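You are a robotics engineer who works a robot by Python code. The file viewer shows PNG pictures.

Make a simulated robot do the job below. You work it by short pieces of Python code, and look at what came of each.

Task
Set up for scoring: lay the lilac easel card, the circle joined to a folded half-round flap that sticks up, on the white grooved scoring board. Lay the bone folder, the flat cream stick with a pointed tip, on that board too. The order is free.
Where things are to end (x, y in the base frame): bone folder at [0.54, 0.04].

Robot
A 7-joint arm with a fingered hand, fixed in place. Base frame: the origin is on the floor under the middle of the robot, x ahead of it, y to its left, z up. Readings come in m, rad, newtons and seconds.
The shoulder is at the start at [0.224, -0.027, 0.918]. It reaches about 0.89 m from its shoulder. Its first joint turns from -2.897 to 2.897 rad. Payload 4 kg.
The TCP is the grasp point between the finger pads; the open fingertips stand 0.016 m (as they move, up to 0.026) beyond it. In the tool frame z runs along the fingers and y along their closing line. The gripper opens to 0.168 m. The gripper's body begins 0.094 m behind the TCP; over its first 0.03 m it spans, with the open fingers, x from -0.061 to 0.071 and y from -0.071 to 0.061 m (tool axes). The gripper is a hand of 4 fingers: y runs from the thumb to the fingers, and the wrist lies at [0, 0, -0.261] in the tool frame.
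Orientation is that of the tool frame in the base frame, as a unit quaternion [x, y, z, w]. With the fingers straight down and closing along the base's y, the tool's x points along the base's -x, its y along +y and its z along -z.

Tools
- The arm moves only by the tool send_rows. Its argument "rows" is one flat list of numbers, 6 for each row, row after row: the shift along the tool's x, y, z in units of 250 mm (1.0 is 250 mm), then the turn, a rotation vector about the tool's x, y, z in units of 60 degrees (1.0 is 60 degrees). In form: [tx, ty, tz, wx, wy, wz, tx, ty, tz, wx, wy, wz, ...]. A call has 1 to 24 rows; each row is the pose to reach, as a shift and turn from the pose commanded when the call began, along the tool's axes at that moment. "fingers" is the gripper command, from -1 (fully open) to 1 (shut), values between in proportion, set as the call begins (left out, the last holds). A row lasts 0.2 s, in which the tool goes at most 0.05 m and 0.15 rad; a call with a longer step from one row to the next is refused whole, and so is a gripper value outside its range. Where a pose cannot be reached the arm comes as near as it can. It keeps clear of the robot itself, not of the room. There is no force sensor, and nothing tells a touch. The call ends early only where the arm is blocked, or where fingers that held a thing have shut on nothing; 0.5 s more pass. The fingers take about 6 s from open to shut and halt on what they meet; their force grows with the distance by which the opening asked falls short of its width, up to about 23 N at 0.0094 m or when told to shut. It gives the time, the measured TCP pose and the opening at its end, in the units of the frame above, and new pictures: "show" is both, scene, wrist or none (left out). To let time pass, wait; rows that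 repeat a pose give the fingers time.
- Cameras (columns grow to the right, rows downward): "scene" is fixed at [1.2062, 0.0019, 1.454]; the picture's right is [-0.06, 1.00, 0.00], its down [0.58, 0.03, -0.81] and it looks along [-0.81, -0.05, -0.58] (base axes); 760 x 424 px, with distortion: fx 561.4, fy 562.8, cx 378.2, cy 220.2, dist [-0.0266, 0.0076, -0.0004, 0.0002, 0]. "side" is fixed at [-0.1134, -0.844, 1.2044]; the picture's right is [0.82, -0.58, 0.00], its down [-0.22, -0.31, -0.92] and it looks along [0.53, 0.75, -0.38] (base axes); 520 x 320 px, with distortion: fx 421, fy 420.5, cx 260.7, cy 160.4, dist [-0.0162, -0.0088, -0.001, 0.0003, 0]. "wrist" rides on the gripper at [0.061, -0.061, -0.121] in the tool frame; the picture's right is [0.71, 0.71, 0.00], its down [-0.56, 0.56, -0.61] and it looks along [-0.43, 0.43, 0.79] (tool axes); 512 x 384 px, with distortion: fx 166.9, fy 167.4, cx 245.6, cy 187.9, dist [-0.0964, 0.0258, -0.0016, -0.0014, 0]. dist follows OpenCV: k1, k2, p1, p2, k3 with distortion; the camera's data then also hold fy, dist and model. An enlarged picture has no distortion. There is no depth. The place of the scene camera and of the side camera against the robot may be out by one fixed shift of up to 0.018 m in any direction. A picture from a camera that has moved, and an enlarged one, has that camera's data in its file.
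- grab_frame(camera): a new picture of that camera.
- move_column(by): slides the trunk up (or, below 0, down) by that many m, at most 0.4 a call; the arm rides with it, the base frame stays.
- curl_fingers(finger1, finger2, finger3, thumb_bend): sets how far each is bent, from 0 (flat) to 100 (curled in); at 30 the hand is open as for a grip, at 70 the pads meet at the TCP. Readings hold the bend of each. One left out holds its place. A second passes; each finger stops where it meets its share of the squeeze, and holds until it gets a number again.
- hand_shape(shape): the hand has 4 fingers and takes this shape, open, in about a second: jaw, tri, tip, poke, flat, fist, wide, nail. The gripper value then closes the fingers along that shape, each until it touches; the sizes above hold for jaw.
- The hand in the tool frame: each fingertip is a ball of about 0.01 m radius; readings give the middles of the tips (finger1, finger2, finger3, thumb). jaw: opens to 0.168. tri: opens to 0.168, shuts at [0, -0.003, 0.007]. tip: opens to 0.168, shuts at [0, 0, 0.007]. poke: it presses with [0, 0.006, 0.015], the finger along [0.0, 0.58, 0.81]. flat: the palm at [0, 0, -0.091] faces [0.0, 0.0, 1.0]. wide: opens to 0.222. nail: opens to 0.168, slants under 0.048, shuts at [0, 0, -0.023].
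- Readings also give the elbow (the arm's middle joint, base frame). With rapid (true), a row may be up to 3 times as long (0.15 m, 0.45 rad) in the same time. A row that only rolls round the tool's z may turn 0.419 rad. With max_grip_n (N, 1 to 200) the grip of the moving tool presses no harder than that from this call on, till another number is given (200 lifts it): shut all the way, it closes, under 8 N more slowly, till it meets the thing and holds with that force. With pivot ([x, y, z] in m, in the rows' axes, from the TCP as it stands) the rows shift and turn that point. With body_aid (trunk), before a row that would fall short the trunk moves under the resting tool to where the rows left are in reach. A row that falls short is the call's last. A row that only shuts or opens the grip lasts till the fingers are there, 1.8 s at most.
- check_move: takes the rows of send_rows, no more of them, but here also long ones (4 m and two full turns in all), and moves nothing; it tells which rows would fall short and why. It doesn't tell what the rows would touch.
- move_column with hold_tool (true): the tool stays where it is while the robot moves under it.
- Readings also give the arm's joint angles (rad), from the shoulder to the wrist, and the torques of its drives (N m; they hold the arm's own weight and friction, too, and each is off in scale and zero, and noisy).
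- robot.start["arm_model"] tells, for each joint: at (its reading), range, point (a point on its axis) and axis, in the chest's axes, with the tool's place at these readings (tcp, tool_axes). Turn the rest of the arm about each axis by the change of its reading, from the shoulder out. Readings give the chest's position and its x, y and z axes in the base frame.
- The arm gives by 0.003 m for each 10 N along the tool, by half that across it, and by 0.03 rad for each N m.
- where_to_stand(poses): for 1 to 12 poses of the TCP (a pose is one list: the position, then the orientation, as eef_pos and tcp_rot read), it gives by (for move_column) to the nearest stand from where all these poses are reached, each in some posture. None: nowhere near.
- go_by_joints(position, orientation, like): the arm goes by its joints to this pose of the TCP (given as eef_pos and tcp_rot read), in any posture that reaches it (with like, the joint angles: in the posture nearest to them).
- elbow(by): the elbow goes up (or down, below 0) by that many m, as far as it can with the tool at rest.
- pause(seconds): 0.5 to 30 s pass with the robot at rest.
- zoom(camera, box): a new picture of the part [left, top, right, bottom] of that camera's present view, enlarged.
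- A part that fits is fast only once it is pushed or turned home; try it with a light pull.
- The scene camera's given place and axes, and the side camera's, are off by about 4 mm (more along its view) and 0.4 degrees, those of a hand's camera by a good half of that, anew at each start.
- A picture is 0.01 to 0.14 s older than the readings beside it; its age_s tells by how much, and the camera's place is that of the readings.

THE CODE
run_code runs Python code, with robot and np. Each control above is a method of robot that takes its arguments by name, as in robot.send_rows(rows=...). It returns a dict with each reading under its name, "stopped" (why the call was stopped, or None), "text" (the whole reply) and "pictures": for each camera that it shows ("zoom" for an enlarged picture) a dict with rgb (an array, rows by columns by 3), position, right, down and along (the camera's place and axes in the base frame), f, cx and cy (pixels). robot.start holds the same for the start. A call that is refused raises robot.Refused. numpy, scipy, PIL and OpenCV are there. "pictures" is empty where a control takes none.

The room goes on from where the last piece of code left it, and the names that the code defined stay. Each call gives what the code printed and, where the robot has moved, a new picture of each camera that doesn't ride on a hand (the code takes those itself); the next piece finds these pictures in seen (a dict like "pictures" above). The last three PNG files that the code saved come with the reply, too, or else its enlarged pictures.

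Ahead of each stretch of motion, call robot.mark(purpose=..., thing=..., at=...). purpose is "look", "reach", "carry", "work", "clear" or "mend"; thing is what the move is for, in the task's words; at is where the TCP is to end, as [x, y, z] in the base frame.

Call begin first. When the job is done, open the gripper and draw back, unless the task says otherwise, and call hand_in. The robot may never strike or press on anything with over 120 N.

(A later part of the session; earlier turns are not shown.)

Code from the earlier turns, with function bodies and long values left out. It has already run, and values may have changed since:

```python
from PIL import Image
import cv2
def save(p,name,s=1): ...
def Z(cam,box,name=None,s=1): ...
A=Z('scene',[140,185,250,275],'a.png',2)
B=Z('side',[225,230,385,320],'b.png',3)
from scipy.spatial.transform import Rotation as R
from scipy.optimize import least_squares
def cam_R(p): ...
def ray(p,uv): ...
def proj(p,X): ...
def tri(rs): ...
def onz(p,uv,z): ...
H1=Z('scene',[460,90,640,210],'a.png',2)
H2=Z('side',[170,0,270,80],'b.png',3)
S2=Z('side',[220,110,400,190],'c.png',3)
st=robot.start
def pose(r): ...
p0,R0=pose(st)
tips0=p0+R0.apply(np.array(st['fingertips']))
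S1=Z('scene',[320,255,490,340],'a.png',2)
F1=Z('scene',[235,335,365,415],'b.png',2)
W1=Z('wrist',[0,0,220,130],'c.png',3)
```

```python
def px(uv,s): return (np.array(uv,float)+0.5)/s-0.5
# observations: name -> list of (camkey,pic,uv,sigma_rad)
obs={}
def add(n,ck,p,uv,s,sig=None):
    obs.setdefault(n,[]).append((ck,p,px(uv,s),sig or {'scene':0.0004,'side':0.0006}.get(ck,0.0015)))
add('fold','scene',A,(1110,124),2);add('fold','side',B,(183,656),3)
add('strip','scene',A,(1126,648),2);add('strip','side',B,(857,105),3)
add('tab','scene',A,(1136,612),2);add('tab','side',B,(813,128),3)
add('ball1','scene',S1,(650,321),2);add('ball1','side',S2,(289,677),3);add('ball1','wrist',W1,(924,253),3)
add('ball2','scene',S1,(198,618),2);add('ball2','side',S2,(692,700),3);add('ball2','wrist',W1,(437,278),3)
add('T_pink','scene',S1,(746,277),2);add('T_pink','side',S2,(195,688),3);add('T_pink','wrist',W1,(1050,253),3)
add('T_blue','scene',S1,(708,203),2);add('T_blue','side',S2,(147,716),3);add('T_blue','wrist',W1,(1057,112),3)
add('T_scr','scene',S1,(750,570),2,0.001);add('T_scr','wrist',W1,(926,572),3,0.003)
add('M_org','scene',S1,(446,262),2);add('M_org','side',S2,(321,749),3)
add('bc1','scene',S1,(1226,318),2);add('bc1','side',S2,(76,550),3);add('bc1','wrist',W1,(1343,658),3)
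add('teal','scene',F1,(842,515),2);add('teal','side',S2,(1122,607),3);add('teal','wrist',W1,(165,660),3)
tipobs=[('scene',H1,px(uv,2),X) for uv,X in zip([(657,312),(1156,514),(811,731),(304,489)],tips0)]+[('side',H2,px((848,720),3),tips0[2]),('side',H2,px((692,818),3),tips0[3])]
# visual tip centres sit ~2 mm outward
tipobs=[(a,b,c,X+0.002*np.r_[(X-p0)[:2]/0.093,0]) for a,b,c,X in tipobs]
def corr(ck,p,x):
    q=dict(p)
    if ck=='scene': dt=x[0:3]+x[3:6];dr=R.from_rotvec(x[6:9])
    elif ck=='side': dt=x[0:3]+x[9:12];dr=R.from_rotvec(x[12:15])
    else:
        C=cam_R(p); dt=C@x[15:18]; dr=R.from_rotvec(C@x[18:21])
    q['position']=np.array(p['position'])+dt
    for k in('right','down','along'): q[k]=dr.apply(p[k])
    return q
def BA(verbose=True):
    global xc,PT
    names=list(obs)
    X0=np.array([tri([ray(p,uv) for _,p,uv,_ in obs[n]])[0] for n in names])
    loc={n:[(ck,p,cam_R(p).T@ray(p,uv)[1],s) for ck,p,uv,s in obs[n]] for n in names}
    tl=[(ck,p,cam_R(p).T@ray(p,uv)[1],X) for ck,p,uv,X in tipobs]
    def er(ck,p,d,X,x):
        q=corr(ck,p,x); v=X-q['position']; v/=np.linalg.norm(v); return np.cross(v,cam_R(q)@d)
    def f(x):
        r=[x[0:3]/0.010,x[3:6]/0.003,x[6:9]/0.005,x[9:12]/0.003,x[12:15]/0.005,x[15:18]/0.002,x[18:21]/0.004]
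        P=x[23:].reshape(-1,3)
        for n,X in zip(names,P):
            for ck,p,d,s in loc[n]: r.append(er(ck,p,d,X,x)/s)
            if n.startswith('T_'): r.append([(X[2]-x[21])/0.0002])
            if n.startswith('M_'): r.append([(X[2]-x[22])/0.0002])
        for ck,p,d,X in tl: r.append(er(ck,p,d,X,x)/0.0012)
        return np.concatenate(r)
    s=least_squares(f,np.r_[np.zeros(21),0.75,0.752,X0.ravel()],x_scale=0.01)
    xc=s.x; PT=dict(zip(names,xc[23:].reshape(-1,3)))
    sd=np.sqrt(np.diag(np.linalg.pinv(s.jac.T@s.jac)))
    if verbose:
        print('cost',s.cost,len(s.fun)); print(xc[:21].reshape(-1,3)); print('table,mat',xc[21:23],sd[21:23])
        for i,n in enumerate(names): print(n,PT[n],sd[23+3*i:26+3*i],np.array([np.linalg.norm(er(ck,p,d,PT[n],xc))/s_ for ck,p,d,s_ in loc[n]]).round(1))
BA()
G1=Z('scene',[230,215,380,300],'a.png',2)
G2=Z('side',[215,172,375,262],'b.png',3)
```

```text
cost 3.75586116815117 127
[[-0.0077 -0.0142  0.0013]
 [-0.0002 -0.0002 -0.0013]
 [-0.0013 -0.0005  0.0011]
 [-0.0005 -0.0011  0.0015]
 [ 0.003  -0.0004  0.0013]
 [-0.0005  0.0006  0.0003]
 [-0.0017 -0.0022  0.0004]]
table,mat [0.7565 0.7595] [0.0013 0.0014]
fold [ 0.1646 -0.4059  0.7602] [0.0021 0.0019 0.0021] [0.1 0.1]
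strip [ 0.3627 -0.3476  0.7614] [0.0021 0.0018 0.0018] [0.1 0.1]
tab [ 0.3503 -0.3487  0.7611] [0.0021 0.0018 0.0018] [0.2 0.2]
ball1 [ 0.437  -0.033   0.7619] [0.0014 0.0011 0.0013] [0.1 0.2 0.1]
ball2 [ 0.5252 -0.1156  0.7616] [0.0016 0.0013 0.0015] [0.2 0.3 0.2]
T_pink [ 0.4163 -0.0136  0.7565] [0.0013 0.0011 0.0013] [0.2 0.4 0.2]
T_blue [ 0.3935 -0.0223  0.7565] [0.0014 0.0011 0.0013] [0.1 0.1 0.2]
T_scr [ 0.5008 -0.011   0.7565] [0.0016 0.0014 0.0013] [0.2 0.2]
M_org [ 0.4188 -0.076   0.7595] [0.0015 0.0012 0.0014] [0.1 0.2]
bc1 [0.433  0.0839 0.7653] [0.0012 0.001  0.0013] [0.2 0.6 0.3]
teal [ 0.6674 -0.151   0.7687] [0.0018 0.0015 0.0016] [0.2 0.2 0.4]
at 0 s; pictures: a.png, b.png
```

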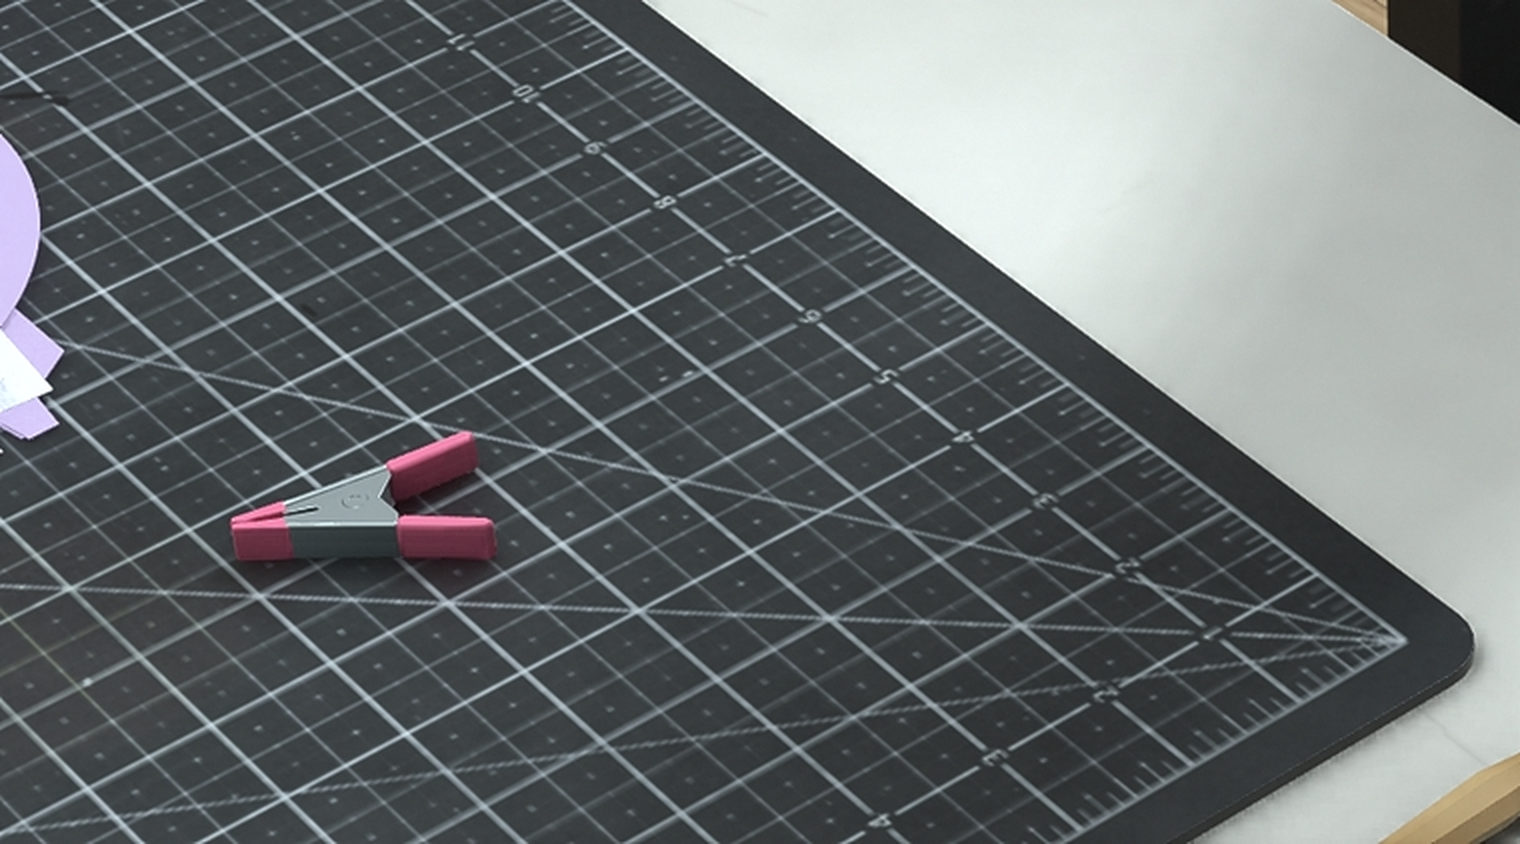

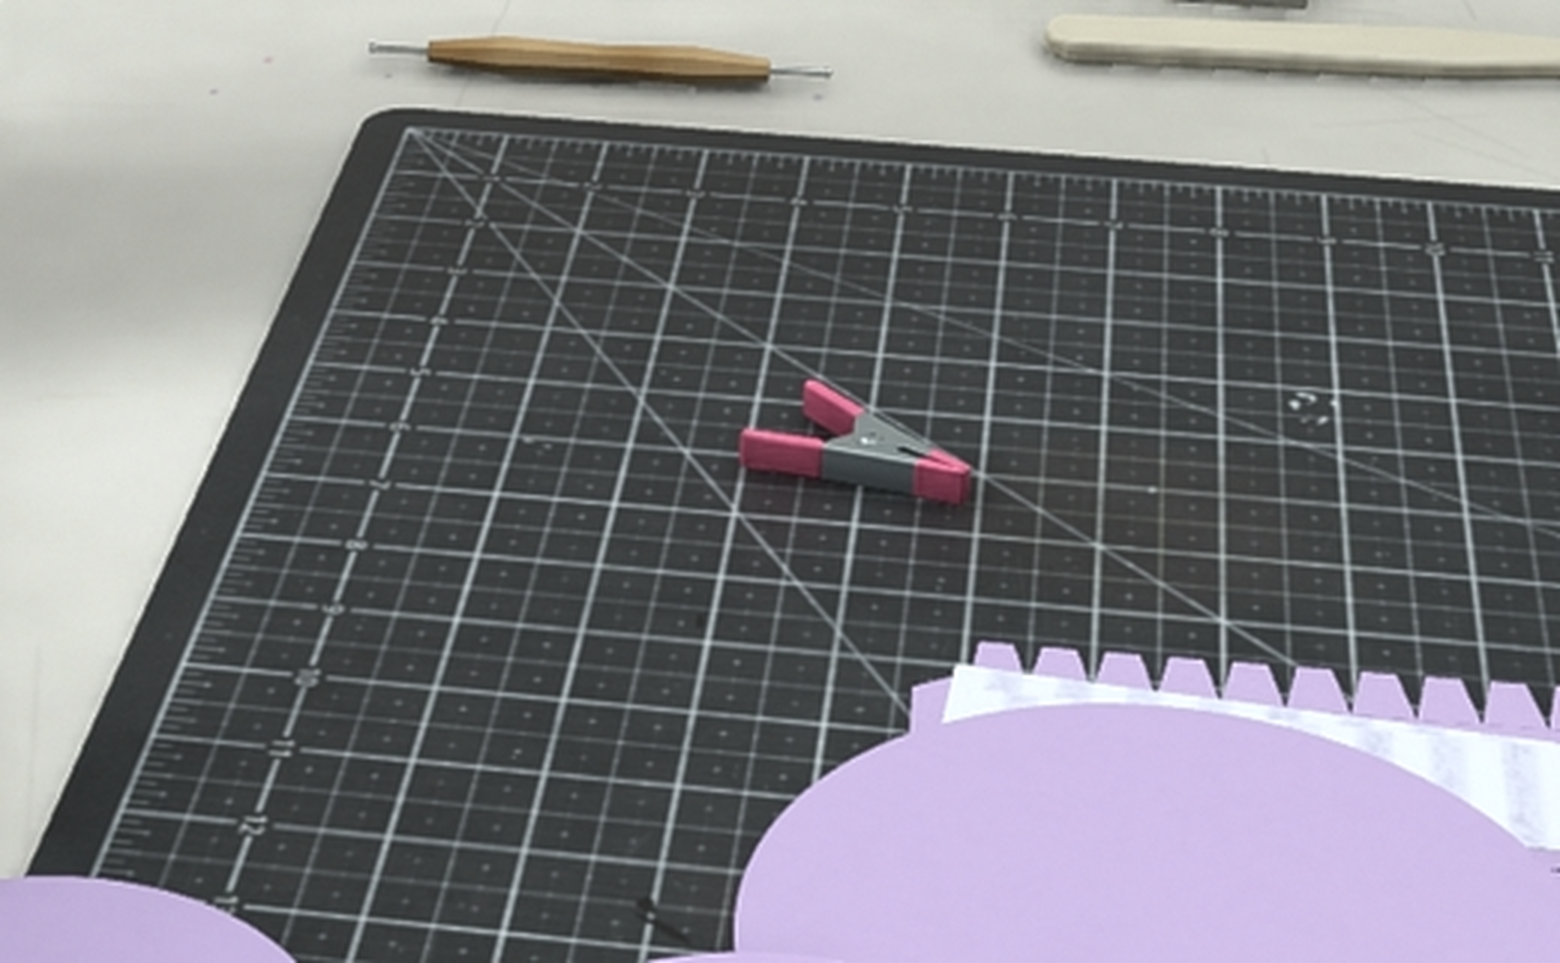

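```python
add('M_10','scene',G1,(526,94),2);add('M_10','side',G2,(308,677),3)
add('M_8','scene',G1,(664,202),2);add('M_8','side',G2,(357,545),3)
add('M_66','scene',G1,(260,596),2);add('M_66','side',G2,(983,476),3)
add('M_77','scene',G1,(73,588),2);add('M_77','side',G2,(1099,546),3)
add('M_dot','scene',G1,(87,681),2);add('M_dot','side',G2,(1152,490),3)
add('M_12','scene',A,(1450,273),2);add('M_12','side',B,(156,266),3)
BA()
Ac=corr('scene',A,xc);Bc=corr('side',B,xc);Fc=corr('scene',F1,xc);S2c=corr('side',S2,xc)
print('grid',np.linalg.norm(PT['M_77']-PT['M_org'])/7/2**.5,np.linalg.norm(PT['M_12']-PT['M_org'])/145**.5)
zf=PT['fold'][2]
f1=PT['fold'];f2=onz(Ac,px((439,204),2),zf)
print('fold ends',f1,f2,np.linalg.norm(f1-f2), onz(Bc,px((748,962),3),zf))
def circ(P):
    P=np.array(P)[:,:2];s=np.linalg.lstsq(np.c_[2*P,np.ones(len(P))],(P**2).sum(1),rcond=None)[0]
    r=np.sqrt(s[2]+s[0]**2+s[1]**2);return s[:2],r,np.linalg.norm(P-s[:2],axis=1)-r
zb=xc[22]+0.002
print(circ([onz(Ac,px(u,2),zb) for u in [(1113,490),(372,610),(640,771),(920,340),(480,744),(1080,593),(452,468),(570,394)]]))
print(circ([onz(Bc,px(u,3),zb) for u in [(1517,455),(1030,144),(637,370),(1130,682),(1340,652),(1430,289),(813,174)]]))
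print('neck',onz(Ac,px((680,361),2),zb),onz(Ac,px((853,339),2),zb))
print('low half',circ([onz(Ac,px(u,2),zf) for u in [(460,285),(520,330),(600,354),(950,308),(1030,262),(1090,200)]]))
fc=(f1+f2)/2; e=(f2-f1)/np.linalg.norm(f2-f1); n=np.cross([0,0,1],e); print(fc,e,n)
arcB=[(230,600),(380,467),(500,412),(640,392),(1070,682),(1095,850),(1085,960)]
arcA=[(600,211),(800,189),(1000,160),(500,219)]
for th in range(26,50,2):
    u=n*np.cos(np.radians(th))+np.array([0,0,1])*np.sin(np.radians(th)); N=np.cross(e,u)
    out=[]
    for p,arc,s in((Bc,arcB,3),(Ac,arcA,2)):
        for a in arc:
            o,d=ray(p,px(a,s)); X=o+d*((fc-o)@N)/(d@N); out.append(np.linalg.norm(X-fc))
    print(th,np.array(out))
```

```text
cost 4.5739413378110125 169
[[-0.0074 -0.0137  0.0006]
 [-0.0001 -0.0003 -0.0012]
 [-0.0016  0.0003  0.0014]
 [-0.0005 -0.001   0.0012]
 [ 0.0036 -0.0006  0.0012]
 [-0.0006  0.0006  0.0003]
 [-0.0015 -0.002   0.0004]]
table,mat [0.7566 0.7597] [0.0012 0.0013]
fold [ 0.1644 -0.406   0.7605] [0.002  0.0018 0.0016] [0. 0.]
strip [ 0.3624 -0.3476  0.7615] [0.0019 0.0017 0.0015] [0.1 0.1]
tab [ 0.3501 -0.3487  0.7613] [0.0019 0.0017 0.0015] [0.4 0.4]
ball1 [ 0.4369 -0.033   0.762 ] [0.0012 0.001  0.0013] [0.1 0.2 0.1]
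ball2 [ 0.525  -0.1155  0.7617] [0.0014 0.0012 0.0013] [0.2 0.5 0.2]
T_pink [ 0.4162 -0.0137  0.7566] [0.0012 0.001  0.0012] [0.2 0.4 0.2]
T_blue [ 0.3934 -0.0224  0.7566] [0.0012 0.001  0.0012] [0.1 0.1 0.2]
T_scr [ 0.5007 -0.011   0.7566] [0.0015 0.0012 0.0012] [0.3 0.3]
M_org [ 0.4187 -0.076   0.7597] [0.0013 0.0011 0.0013] [0.1 0.2]
bc1 [0.433  0.0838 0.7654] [0.0011 0.0009 0.0012] [0.2 0.6 0.3]
teal [ 0.6672 -0.1509  0.7687] [0.0016 0.0014 0.0015] [0.3 0.3 0.3]
M_10 [ 0.2564 -0.2749  0.7597] [0.0017 0.0015 0.0013] [0.1 0.1]
M_8 [ 0.2925 -0.2388  0.7598] [0.0016 0.0014 0.0013] [0.1 0.1]
M_66 [ 0.4191 -0.2928  0.7597] [0.0018 0.0016 0.0013] [0.3 0.5]
M_77 [ 0.419  -0.3287  0.7597] [0.0019 0.0016 0.0014] [0.5 0.6]
M_dot [ 0.4445 -0.3189  0.7597] [0.0018 0.0016 0.0014] [0.2 0.3]
M_12 [ 0.2203 -0.3109  0.7597] [0.0018 0.0016 0.0014] [0.2 0.2]
grid 0.025525619328314222 0.025531125527351175
fold ends [ 0.1644 -0.406   0.7605] [ 0.2074 -0.5544  0.7605] 0.15451657021962814 [ 0.1956 -0.5103  0.7605]
(array([ 0.3318, -0.4382]), np.float64(0.07668032461099428), array([-0.0001,  0.0004, -0.0007, -0.0001,  0.0002,  0.0005,  0.0001,
       -0.0003]))
(array([ 0.3315, -0.4385]), np.float64(0.0774620978875724), array([-0.0004,  0.0004, -0.0006,  0.0004,  0.0002, -0.0003,  0.0002]))
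neck [ 0.2677 -0.4755  0.7617] [ 0.2571 -0.4392  0.7617]
low half (array([ 0.1896, -0.4782]), np.float64(0.07708020490699521), array([ 0.0002, -0.    , -0.0003,  0.0002,  0.0002, -0.0002]))
[ 0.1859 -0.4802  0.7605] [ 0.2787 -0.9604  0.    ] [ 0.9604  0.2787 -0.    ]
26 [0.077  0.0799 0.0816 0.0822 0.0809 0.0793 0.0791 0.0642 0.0605 0.074
 0.073 ]
28 [0.0767 0.0788 0.0802 0.0807 0.0809 0.0795 0.0793 0.0851 0.0874 0.0918
 0.086 ]
30 [0.0765 0.0779 0.0789 0.0793 0.0809 0.0797 0.0795 0.1477 0.1587 0.1462
 0.133 ]
32 [0.0762 0.0769 0.0777 0.078  0.081  0.08   0.0797 0.8745 0.8984 0.8442
 0.8236]
34 [0.076  0.0761 0.0765 0.0769 0.0811 0.0803 0.0799 0.2342 0.2435 0.1962
 0.2065]
36 [0.0758 0.0752 0.0755 0.0759 0.0813 0.0805 0.0801 0.1137 0.107  0.0968
 0.1138]
38 [0.0755 0.0744 0.0745 0.0749 0.0816 0.0809 0.0804 0.0816 0.0686 0.0723
 0.0907]
40 [0.0753 0.0736 0.0736 0.0741 0.0819 0.0812 0.0806 0.0676 0.0505 0.0626
 0.0812]
42 [0.0751 0.0729 0.0727 0.0734 0.0823 0.0815 0.0808 0.0601 0.04   0.058
 0.0763]
44 [0.0748 0.0722 0.072  0.0728 0.0827 0.0819 0.0811 0.0556 0.0331 0.0555
 0.0734]
46 [0.0746 0.0715 0.0712 0.0723 0.0832 0.0823 0.0814 0.0527 0.0283 0.054
 0.0715]
48 [0.0744 0.0709 0.0706 0.0719 0.0837 0.0827 0.0816 0.0506 0.0248 0.0531
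 0.0702]
at 0 s; pictures: none, as the robot has not moved
```

```python
zt=xc[21]
add('ftip','scene',F1,(236,750),2,0.001);add('ftip','side',S2,(1404,689),3,0.001)
print('tip',tri([ray(Fc,px((236,750),2)),ray(S2c,px((1404,689),3))]))
ea=PT['teal']-PT['bc1'];ea[2]=0;print(np.linalg.norm(ea));ea/=np.linalg.norm(ea);eb=np.cross([0,0,1],ea);O=PT['bc1'].copy();print(ea,eb)
def ab(X): return np.array([(X-O)@ea,(X-O)@eb,X[2]])
def fromab(a,b,z): X=O+a*ea+b*eb; X[2]=z; return X
for nm,uv,z in [('far top',(1003,127),.006),('far top',(700,340),.006),('far top',(460,505),.006),('far top',(316,634),.006),('near low',(1092,209),.0015),('near low',(800,433),.0015),('near low',(556,615),.0015),('near low',(383,716),.0015),('near top',(1078,188),.007),('near top',(800,402),.007),('near top',(545,588),.007),('end',(1068,145),.006),('tip',(236,750),.003)]:
    X=onz(Fc,px(uv,2),zt+z);print(nm,X,ab(X))
Wc=corr('wrist',W1,xc)
for nm,uv,z in [('w far',(280,430),.005),('w far',(0,452),.005),('w near',(350,538),.002),('w near',(0,571),.002),('w end',(345,485),.004)]:
    X=onz(Wc,px(uv,3),zt+z);print(nm,X,ab(X))
for nm,uv,z in [('s top far',(905,649),.007),('s top far',(1250,661),.007),('s low near',(905,687),.0),('s low near',(1250,704),.0),('b2',(267,240),.012),('b3',(1101,282),.012),('in',(1068,296),.009),('bot',(76,574),0),('bot',(1119,639),0)]:
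    X=onz(S2c,px(uv,3),zt+z);print(nm,X,ab(X))
def topview(p,x0,x1,y0,y1,z,res=0.001):
    xs=np.arange(x1,x0,-res);ys=np.arange(y1,y0,-res)
    Y,X=np.meshgrid(ys,xs);P=np.c_[X.ravel(),Y.ravel(),np.full(X.size,z)]
    c=(P-p['position'])@cam_R(p);xy=c[:,:2]/c[:,2:]
    if 'dist' in p:
        k1,k2,p1,p2,_=p['dist'];r2=(xy**2).sum(1);a,b=xy.T
        xy=np.c_[a*(1+k1*r2+k2*r2**2)+2*p1*a*b+p2*(r2+2*a*a),b*(1+k1*r2+k2*r2**2)+p1*(r2+2*b*b)+2*p2*a*b]
    uv=(xy*[p['f'],p.get('fy',p['f'])]+[p['cx'],p['cy']]).astype(np.float32).reshape(*X.shape,2)
    return cv2.remap(p['rgb'],uv[...,0],uv[...,1],cv2.INTER_CUBIC)
Image.fromarray(topview(corr('scene',st['pictures']['scene'],xc),0,0.95,-0.8,0.4,0.761)).save('a.png')
F2=Z('side',[315,160,395,185],'b.png',3)
```

```text
tip (array([ 0.705 , -0.23  ,  0.7603]), [np.float64(0.000378133488122069), np.float64(0.0003781334881220988)])
0.3316620208057824
[ 0.7064 -0.7078  0.    ] [ 0.7078  0.7064 -0.    ]
far top [ 0.5887 -0.1394  0.7626] [ 0.268  -0.0474  0.7626]
far top [ 0.6324 -0.1784  0.7626] [ 0.3265 -0.0441  0.7626]
far top [ 0.6641 -0.2075  0.7626] [ 0.3695 -0.0422  0.7626]
far top [ 0.6873 -0.223   0.7626] [ 0.3969 -0.0367  0.7626]
near low [ 0.6002 -0.1243  0.7581] [ 0.2655 -0.0287  0.7581]
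near low [ 0.6449 -0.1617  0.7581] [ 0.3235 -0.0234  0.7581]
near low [ 0.6788 -0.191   0.7581] [ 0.3682 -0.0201  0.7581]
near low [ 0.697  -0.2117  0.7581] [ 0.3958 -0.0219  0.7581]
near top [ 0.6009 -0.1261  0.7636] [ 0.2672 -0.0294  0.7636]
near top [ 0.6437 -0.1615  0.7636] [ 0.3225 -0.0241  0.7636]
near top [ 0.6784 -0.1921  0.7636] [ 0.3687 -0.0211  0.7636]
end [ 0.5917 -0.1289  0.7626] [ 0.2627 -0.0379  0.7626]
tip [ 0.7048 -0.2305  0.7596] [ 0.4145 -0.0296  0.7596]
w far [ 0.5873 -0.1393  0.7616] [ 0.2669 -0.0483  0.7616]
w far [ 0.6446 -0.1906  0.7616] [ 0.3438 -0.0441  0.7616]
w near [ 0.6036 -0.125   0.7586] [ 0.2684 -0.0267  0.7586]
w near [ 0.6813 -0.1928  0.7586] [ 0.3712 -0.0196  0.7586]
w end [ 0.5896 -0.1263  0.7606] [ 0.2594 -0.0376  0.7606]
s top far [ 0.5989 -0.1271  0.7636] [ 0.2666 -0.0315  0.7636]
s top far [ 0.6773 -0.1939  0.7636] [ 0.3692 -0.0232  0.7636]
s low near [ 0.5906 -0.1365  0.7566] [ 0.2674 -0.0441  0.7566]
s low near [ 0.6657 -0.2051  0.7566] [ 0.369  -0.0394  0.7566]
b2 [0.6663 0.3192 0.7686] [-0.0018  0.3314  0.7686]
b3 [0.9007 0.084  0.7686] [0.3303 0.3311 0.7686]
in [0.8843 0.0853 0.7656] [0.3177 0.3205 0.7656]
bot [0.4336 0.0846 0.7566] [-0.0001  0.001   0.7566]
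bot [ 0.6697 -0.1483  0.7566] [0.3315 0.0036 0.7566]
at 0 s; pictures: a.png, b.png
```

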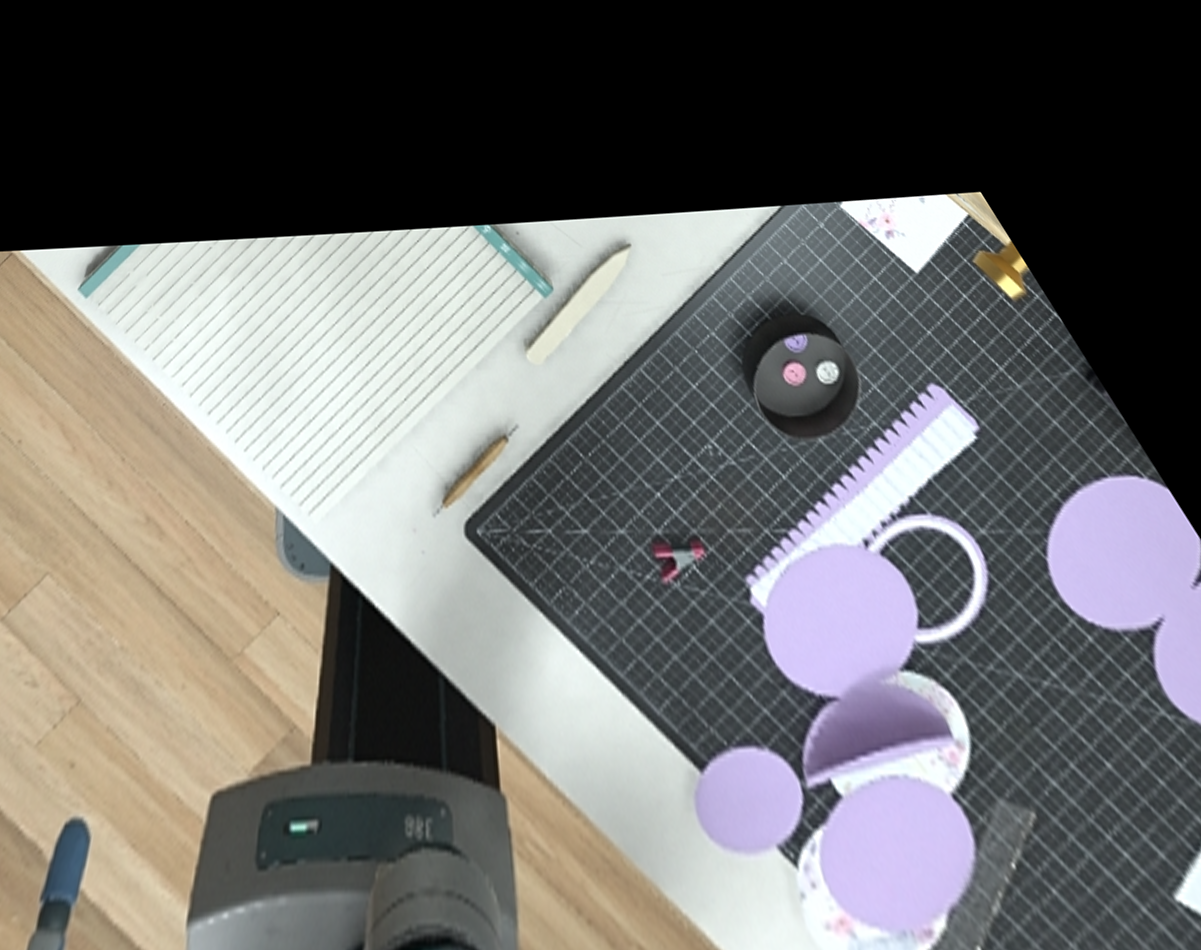

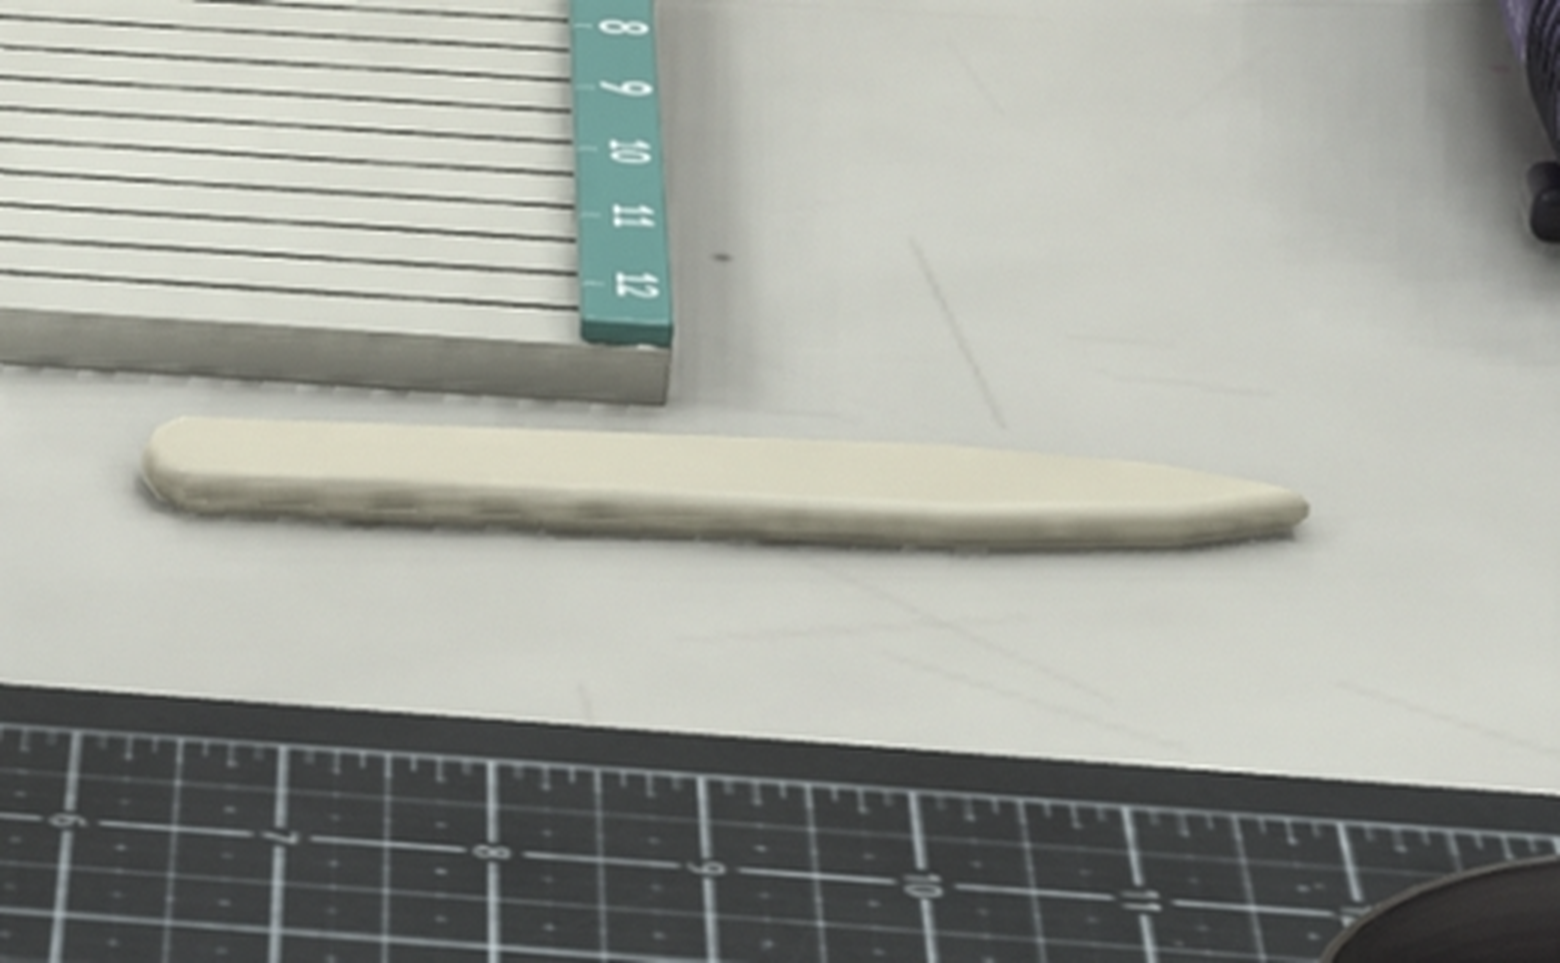

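```python
Zv=np.array([0,0,1.])
def ori(yaw_deg,phi_deg=90):
    nn=np.array([np.cos(np.radians(yaw_deg)),np.sin(np.radians(yaw_deg)),0]);ph=np.radians(phi_deg)
    z=-nn*np.cos(ph)-Zv*np.sin(ph);y=nn*np.sin(ph)-Zv*np.cos(ph)
    return R.from_matrix(np.c_[np.cross(y,z),y,z])
cmd=[p0.copy(),R0]
def torows(poses,base=None):
    pb,Rb=base or cmd; out=[]
    for p,Q in poses:
        out+=list(Rb.inv().apply(p-pb)/0.25)+list((Rb.inv()*Q).as_rotvec()/np.radians(60))
    return [float(v) for v in out]
am=st['arm_model']
def fk(q,chest=None):
    chest=np.array(st['chest position'] if chest is None else chest)
    P=np.array(am['point']+[am['tcp']]);Ax=np.array(am['axis']);T=R.from_matrix(np.array(am['tool_axes']).T)
    for i in range(7):
        r=R.from_rotvec(Ax[i]/np.linalg.norm(Ax[i])*(q[i]-am['at'][i]))
        P[i+1:]=r.apply(P[i+1:]-P[i])+P[i]
        if i<6: Ax[i+1:]=r.apply(Ax[i+1:])
        T=r*T
    return P+chest,T
fg=fromab(0.343,-0.0329,zt); print('folder grasp',fg)
cyaw=15.9; nC=np.array([np.cos(np.radians(cyaw)),np.sin(np.radians(cyaw)),0]); th=np.radians(27.5)
uF=nC*np.cos(th)+Zv*np.sin(th)
cg=fc+0.074*uF; print('card grasp',cg)
for phi in(32,40):
  for pyaw,pa in((135,0.21),(-45,0.115)):
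    seq=[(fg+[0,0,.08],ori(48.5)),(fg,ori(48.5)),(fg+[0,0,.06],ori(48.5)),(np.array([.548,.032,.82]),ori(45)),(np.array([.548,.032,.765]),ori(45)),(np.array([.548,.032,.85]),ori(45)),
     (cg+0.12*uF+[0,0,.02],ori(cyaw,phi)),(cg,ori(cyaw,phi)),(cg+[0,0,.08],ori(cyaw,phi)),(np.array([.55,-.3,.88]),ori((cyaw+pyaw)/2,phi)),(fromab(pa,.19,.87),ori(pyaw,phi)),(fromab(pa,.19,.80),ori(pyaw,phi))]
    try: print(phi,pyaw,robot.check_move(rows=torows(seq))['text'])
    except Exception as ex: print(phi,pyaw,ex)
```

```text
folder grasp [ 0.652  -0.1822  0.7566]
card grasp [ 0.249  -0.4622  0.7947]
32 135 would fall short: row 7, 8, 9 (row 7: joint 5 at its end (1 is at the shoulder); short by 0.129 m and 0.297 rad; another posture of the arm reaches the last pose; with body_aid the robot looks for a place from which the rows are in reach)
fingertips at the last pose, as now bent (base frame): [[0.653, 0.0, 0.795], [0.684, 0.101, 0.717], [0.785, 0.132, 0.796], [0.754, 0.031, 0.874]]
32 -45 would fall short: row 7, 8, 9, 10, 11, 12 (row 7: joint 5 at its end (1 is at the shoulder); short by 0.129 m and 0.297 rad; no clear posture reaches the last pose from here; it does with the tool turned by [-0.122, -0.401, -0.314] rad about the base axes; with body_aid the robot looks for a place from which the rows are in reach)
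fingertips at the last pose, as now bent (base frame): [[0.709, 0.208, 0.796], [0.678, 0.107, 0.717], [0.578, 0.076, 0.796], [0.609, 0.176, 0.875]]
40 135 would fall short: row 7, 8 (row 7: joint 5 at its end (1 is at the shoulder); short by 0.079 m and 0.157 rad; another posture of the arm reaches the last pose; with body_aid the robot looks for a place from which the rows are in reach)
fingertips at the last pose, as now bent (base frame): [[0.653, 0.001, 0.795], [0.676, 0.109, 0.724], [0.784, 0.133, 0.795], [0.761, 0.024, 0.866]]
40 -45 would fall short: row 7, 8, 10, 11, 12 (row 7: joint 5 at its end (1 is at the shoulder); short by 0.079 m and 0.157 rad; no clear posture reaches the last pose from here; it does with the tool turned by [0.244, -0.244, -0.401] rad about the base axes; with body_aid the robot looks for a place from which the rows are in reach)
fingertips at the last pose, as now bent (base frame): [[0.71, 0.207, 0.795], [0.686, 0.099, 0.724], [0.578, 0.076, 0.795], [0.602, 0.183, 0.866]]
at 0 s; pictures: scene, side
```

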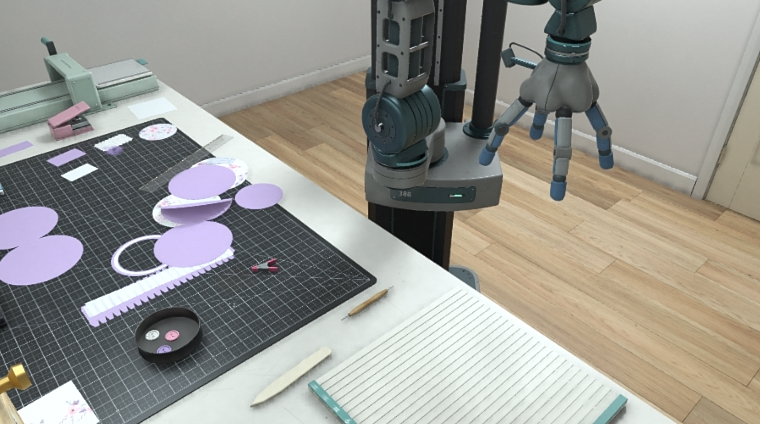

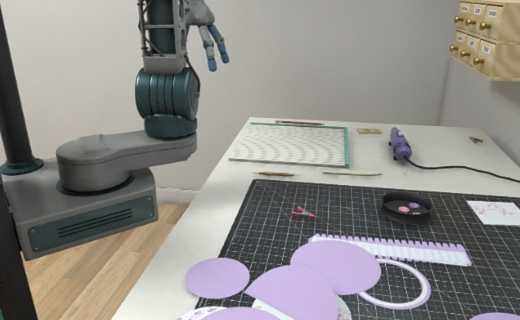

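```python
lo,hi=np.array(am['range']).T
q0=np.array(st['joint angles'])
PA=np.array(am['point']+[am['tcp']]);AX=np.array(am['axis']);AX/=np.linalg.norm(AX,axis=1)[:,None];TA=np.array(am['tool_axes']).T;AT=np.array(am['at'])
def rod(a,t):
    K=np.array([[0,-a[2],a[1]],[a[2],0,-a[0]],[-a[1],a[0],0]]);return np.eye(3)+np.sin(t)*K+(1-np.cos(t))*K@K
def fk2(q,dz=0):
    M=np.eye(3);P=[PA[0]+np.array(st['chest position'])+[0,0,dz]]
    for i in range(7):
        M=M@rod(AX[i],q[i]-AT[i]);P.append(P[-1]+M@(PA[i+1]-PA[i]))
    return np.array(P),M@TA
def ik(p,Q,dz=0,qi=None,w5=0.002):
    Qm=Q.as_matrix()
    def f(q):
        P,M=fk2(q,dz);return np.r_[P[-1]-p,0.2*(M-Qm).ravel(),w5*q[4]]
    s=least_squares(f,np.clip(qi if qi is not None else [0.5,0.3,0.6,1.2,0.8,0.8,0],lo+1e-3,hi-1e-3),bounds=(lo,hi))
    return s.x,np.linalg.norm(s.fun[:-1])
NF=-nC*np.sin(th)+Zv*np.cos(th)
for dz in (0,0.05,0.1):
  for phi in(27.5,35,42):
    for psi in (0,10,20,30):
        Q=R.from_rotvec(NF*np.radians(psi))*ori(cyaw,phi)
        q,er=ik(cg,Q,dz);q2,er2=ik(cg-0.04*Q.apply(Zv),Q,dz)
        print(dz,phi,psi,q.round(2),round(er,4),'| pre',q2[[3,4]].round(2),round(er2,4),'xz',round(Q.apply([1,0,0])[2],3))
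```

```text
0 27.5 0 [ 0.59  0.06  1.12  1.44  1.44  0.77 -1.94] 0.0001 | pre [1.43 1.47] 0.0135 xz -0.0
0 27.5 10 [ 0.58  0.02  0.98  1.76  1.26  0.6  -1.66] 0.0 | pre [1.67 1.33] 0.0 xz -0.08
0 27.5 20 [ 0.63 -0.11  0.9   2.02  1.18  0.44 -1.45] 0.0 | pre [1.98 1.21] 0.0 xz -0.158
0 27.5 30 [-0.48  1.38  1.08  1.52  1.13  0.06 -1.88] 0.0 | pre [1.69 1.17] 0.0 xz -0.231
0 35 0 [ 0.66  0.02  0.95  1.6   1.26  0.79 -1.82] 0.0 | pre [1.45 1.4 ] 0.0001 xz 0.0
0 35 10 [ 0.61  0.03  0.83  1.87  1.12  0.59 -1.63] 0.0 | pre [1.8  1.19] 0.0 xz -0.08
0 35 20 [ 0.11  0.72  0.83  1.88  1.05  0.27 -1.72] 0.0 | pre [2.02 1.09] 0.0 xz -0.158
0 35 30 [-0.45  1.4   0.94  1.65  0.98  0.07 -1.91] 0.0 | pre [1.77 1.02] 0.0 xz -0.231
0 42 0 [ 0.72 -0.02  0.82  1.72  1.1   0.8  -1.74] 0.0 | pre [1.6  1.23] 0.0 xz 0.0
0 42 10 [ 0.61  0.1   0.71  1.95  0.99  0.57 -1.63] 0.0 | pre [1.89 1.06] 0.0 xz -0.08
0 42 20 [ 0.01  0.91  0.75  1.86  0.92  0.28 -1.83] 0.0 | pre [1.93 0.96] 0.0 xz -0.158
0 42 30 [-0.39  1.41  0.81  1.75  0.83  0.09 -1.95] 0.0 | pre [1.85 0.88] 0.0 xz -0.231
0.05 27.5 0 [ 0.65 -0.01  1.25  1.38  1.37  0.77 -1.83] 0.0001 | pre [1.28 1.47] 0.0057 xz -0.0
0.05 27.5 10 [ 0.68 -0.11  1.12  1.7   1.21  0.61 -1.55] 0.0 | pre [1.64 1.27] 0.0 xz -0.08
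0.05 27.5 20 [ 0.78 -0.32  1.07  1.93  1.14  0.46 -1.33] 0.0 | pre [1.92 1.16] 0.0 xz -0.158
0.05 27.5 30 [-0.51  1.41  1.25  1.39  1.12  0.04 -1.85] 0.0 | pre [1.59 1.16] 0.0 xz -0.231
0.05 35 0 [ 0.73 -0.09  1.08  1.57  1.17  0.78 -1.68] 0.0 | pre [1.45 1.29] 0.0 xz 0.0
0.05 35 10 [ 0.75 -0.17  0.97  1.84  1.06  0.59 -1.49] 0.0 | pre [1.8  1.11] 0.0 xz -0.08
0.05 35 20 [ 0.82 -0.34  0.92  2.05  1.01  0.42 -1.32] 0.0 | pre [2.05 1.04] 0.0 xz -0.158
0.05 35 30 [-0.49  1.45  1.11  1.53  0.97  0.04 -1.87] 0.0 | pre [1.68 1.01] 0.0 xz -0.231
0.05 42 0 [ 0.82 -0.15  0.94  1.71  1.01  0.78 -1.58] 0.0 | pre [1.63 1.1 ] 0.0 xz 0.0
0.05 42 10 [ 0.8  -0.18  0.85  1.94  0.93  0.56 -1.46] 0.0 | pre [1.91 0.98] 0.0 xz -0.08
0.05 42 20 [ 0.01  0.92  0.9   1.82  0.9   0.21 -1.74] 0.0 | pre [2.15 0.92] 0.0 xz -0.158
0.05 42 30 [-0.45  1.47  0.98  1.64  0.83  0.05 -1.91] 0.0 | pre [1.76 0.86] 0.0 xz -0.231
0.1 27.5 0 [ 0.68 -0.05  1.42  1.24  1.35  0.77 -1.79] 0.0001 | pre [1.11 1.47] 0.0032 xz -0.0
0.1 27.5 10 [ 0.73 -0.18  1.29  1.58  1.18  0.61 -1.49] 0.0 | pre [1.54 1.23] 0.0 xz -0.08
0.1 27.5 20 [ 0.84 -0.41  1.24  1.8   1.12  0.47 -1.27] 0.0 | pre [1.81 1.13] 0.0 xz -0.158
0.1 27.5 30 [ 0.97 -0.69  1.25  1.94  1.1   0.37 -1.08] 0.0 | pre [1.98 1.1 ] 0.0 xz -0.231
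0.1 35 0 [ 0.78 -0.15  1.23  1.49  1.12  0.77 -1.59] 0.0 | pre [1.4  1.22] 0.0 xz 0.0
0.1 35 10 [ 0.83 -0.28  1.14  1.74  1.02  0.58 -1.4 ] 0.0 | pre [1.73 1.06] 0.0 xz -0.08
0.1 35 20 [ 0.92 -0.48  1.1   1.93  0.98  0.42 -1.23] 0.0 | pre [1.96 1.  ] 0.0 xz -0.158
0.1 35 30 [-0.53  1.48  1.29  1.38  0.97  0.03 -1.85] 0.0 | pre [1.54 1.01] 0.0 xz -0.231
0.1 42 0 [ 0.89 -0.24  1.09  1.64  0.94  0.75 -1.48] 0.0 | pre [1.59 1.01] 0.0 xz 0.0
0.1 42 10 [ 0.91 -0.33  1.01  1.86  0.88  0.54 -1.35] 0.0 | pre [1.86 0.92] 0.0 xz -0.08
0.1 42 20 [-0.01  0.94  1.07  1.73  0.88  0.16 -1.69] 0.0 | pre [2.07 0.88] 0.0 xz -0.158
0.1 42 30 [-0.5   1.52  1.16  1.5   0.83  0.02 -1.88] 0.0 | pre [1.64 0.86] 0.0 xz -0.231
at 0 s; pictures: none, as the robot has not moved
```

```python
from scipy.spatial.transform import Slerp
from scipy.special import comb
cmd=[np.array([0.4092,0.2046,1.0207]),ori(90)]
def ease(t,k=0.3):
    t=np.asarray(t,float);v=1/(1-k)
    return np.where(t<k,v*t*t/(2*k),np.where(t>1-k,1-v*(1-t)**2/(2*k),v*(t-k/2)))
def path(ctrl,Q,nrows,r0=0,r1=1,base=None,k=0.3):
    pb,Rb=base or cmd
    C=np.array([pb]+list(ctrl));m=len(C)-1;u=np.linspace(0,1,400)
    Bz=sum(comb(m,i)*(u**i*(1-u)**(m-i))[:,None]*C[i] for i in range(m+1))
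    L=np.r_[0,np.cumsum(np.linalg.norm(np.diff(Bz,axis=0),axis=1))]+u*1e-9;L/=L[-1]
    t=np.arange(1,nrows+1)/nrows;s=ease(t,k)
    P=np.c_[[np.interp(s,L,Bz[:,j]) for j in range(3)]].T
    rv=(Rb.inv()*Q).as_rotvec();w=ease(np.clip((t-r0)/(r1-r0),0,1),min(k,0.25))
    return [(P[i],Rb*R.from_rotvec(rv*w[i])) for i in range(nrows)]
def steps(ps,base=None):
    a=[tuple(base or cmd)]+ps
    return max(np.linalg.norm(a[i+1][0]-a[i][0]) for i in range(len(ps))),max((a[i][1].inv()*a[i+1][1]).magnitude() for i in range(len(ps)))
log=[]
def rep(r):
    p,Q=pose(r);log.append(r)
    print('stopped',r['stopped'],'t',r['time'],'pos',p,'err',p-cmd[0],'rot err',(Q*cmd[1].inv()).as_rotvec(),'gap',r['finger_gap'],'bend',r['bend'])
    print('tips',r['fingertips']);print('q',r['joint angles'],'tau',r['joint torques'],'chest',r['chest position'])
def go(ps,**kw):
    global last
    r=robot.send_rows(rows=torows(ps),**kw);cmd[0],cmd[1]=ps[-1][0].copy(),ps[-1][1];rep(r);last=r
    if r['stopped'] or 'short' in r['text']: print(r['text'])
    return r
Qf=ori(48.5)
ps=path([fg+[-0.03,0.05,0.19],fg+[0,0,0.055]],Qf,22,0,0.9)
print(steps(ps),robot.check_move(rows=torows(ps))['text'])
robot.mark(purpose='reach',thing='bone folder',at=[float(v) for v in fg+[0,0,0.003]])
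r=robot.hand_shape(shape='nail');print(r['text'])
r=go(ps,fingers=1-2*0.032/0.168,show='wrist')
save(r['pictures']['wrist'],'a.png',2)
N1=Z('scene',[190,270,400,420],'b.png',2)
N2=Z('side',[280,105,420,190],'c.png',3)
```

```text
(np.float64(0.03359597920080865), 0.04877519458435345) every row is in reach
fingertips at the last pose, as now bent (base frame): [[0.582, -0.121, 0.804], [0.713, -0.113, 0.804], [0.721, -0.244, 0.804], [0.59, -0.252, 0.804]]
time: 0.9
eef_pos: [0.4095, 0.2045, 1.0209]
tcp_rot: [0.001, 1.0, -0.001, 0.0]
finger_gap: 0.1681
shape: nail
bend: [7.0, 30.0, 7.0, 30.0]
fingertips: [[0.121, -0.0003, -0.0099], [0.0001, 0.0936, 0.0072], [-0.1207, 0.0006, -0.0098], [0.0, -0.0932, 0.0069]]
joint angles: [0.162, -1.058, -0.106, 1.738, -0.009, 1.51, -0.668]
joint torques: [0.28, 0.49, -10.55, -5.71, 0.01, 0.02, -0.03]
elbow: [0.2295, -0.0213, 1.2631]
trunk travel left (down, up): [-0.482, 0.108]
chest position: [0.0002, 0.0003, 0.9979]
chest axes: [[1.0, -0.0001, 0.0], [0.0001, 1.0, -0.0001], [0.0, 0.0001, 1.0]]
stopped None t 5.7 pos [ 0.6515 -0.1827  0.8109] err [-0.0005 -0.0005 -0.0007] rot err [-0.0005  0.0044 -0.0014] gap 0.0325 bend [4.0, 70.0, 4.0, 45.0]
tips [[0.1241, 0.0002, -0.0132], [0.0007, 0.0252, -0.0243], [-0.1239, 0.0, -0.0129], [0.0002, -0.0259, -0.0227]]
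q [0.604, -0.412, 0.693, 1.375, 0.0, 1.079, -1.038] tau [0.14, 0.27, -23.69, -5.22, 0.09, -0.04, -0.02] chest [0.0004, 0.0001, 0.9979]
at 6 s; pictures: scene, side, a.png, b.png, c.png
```

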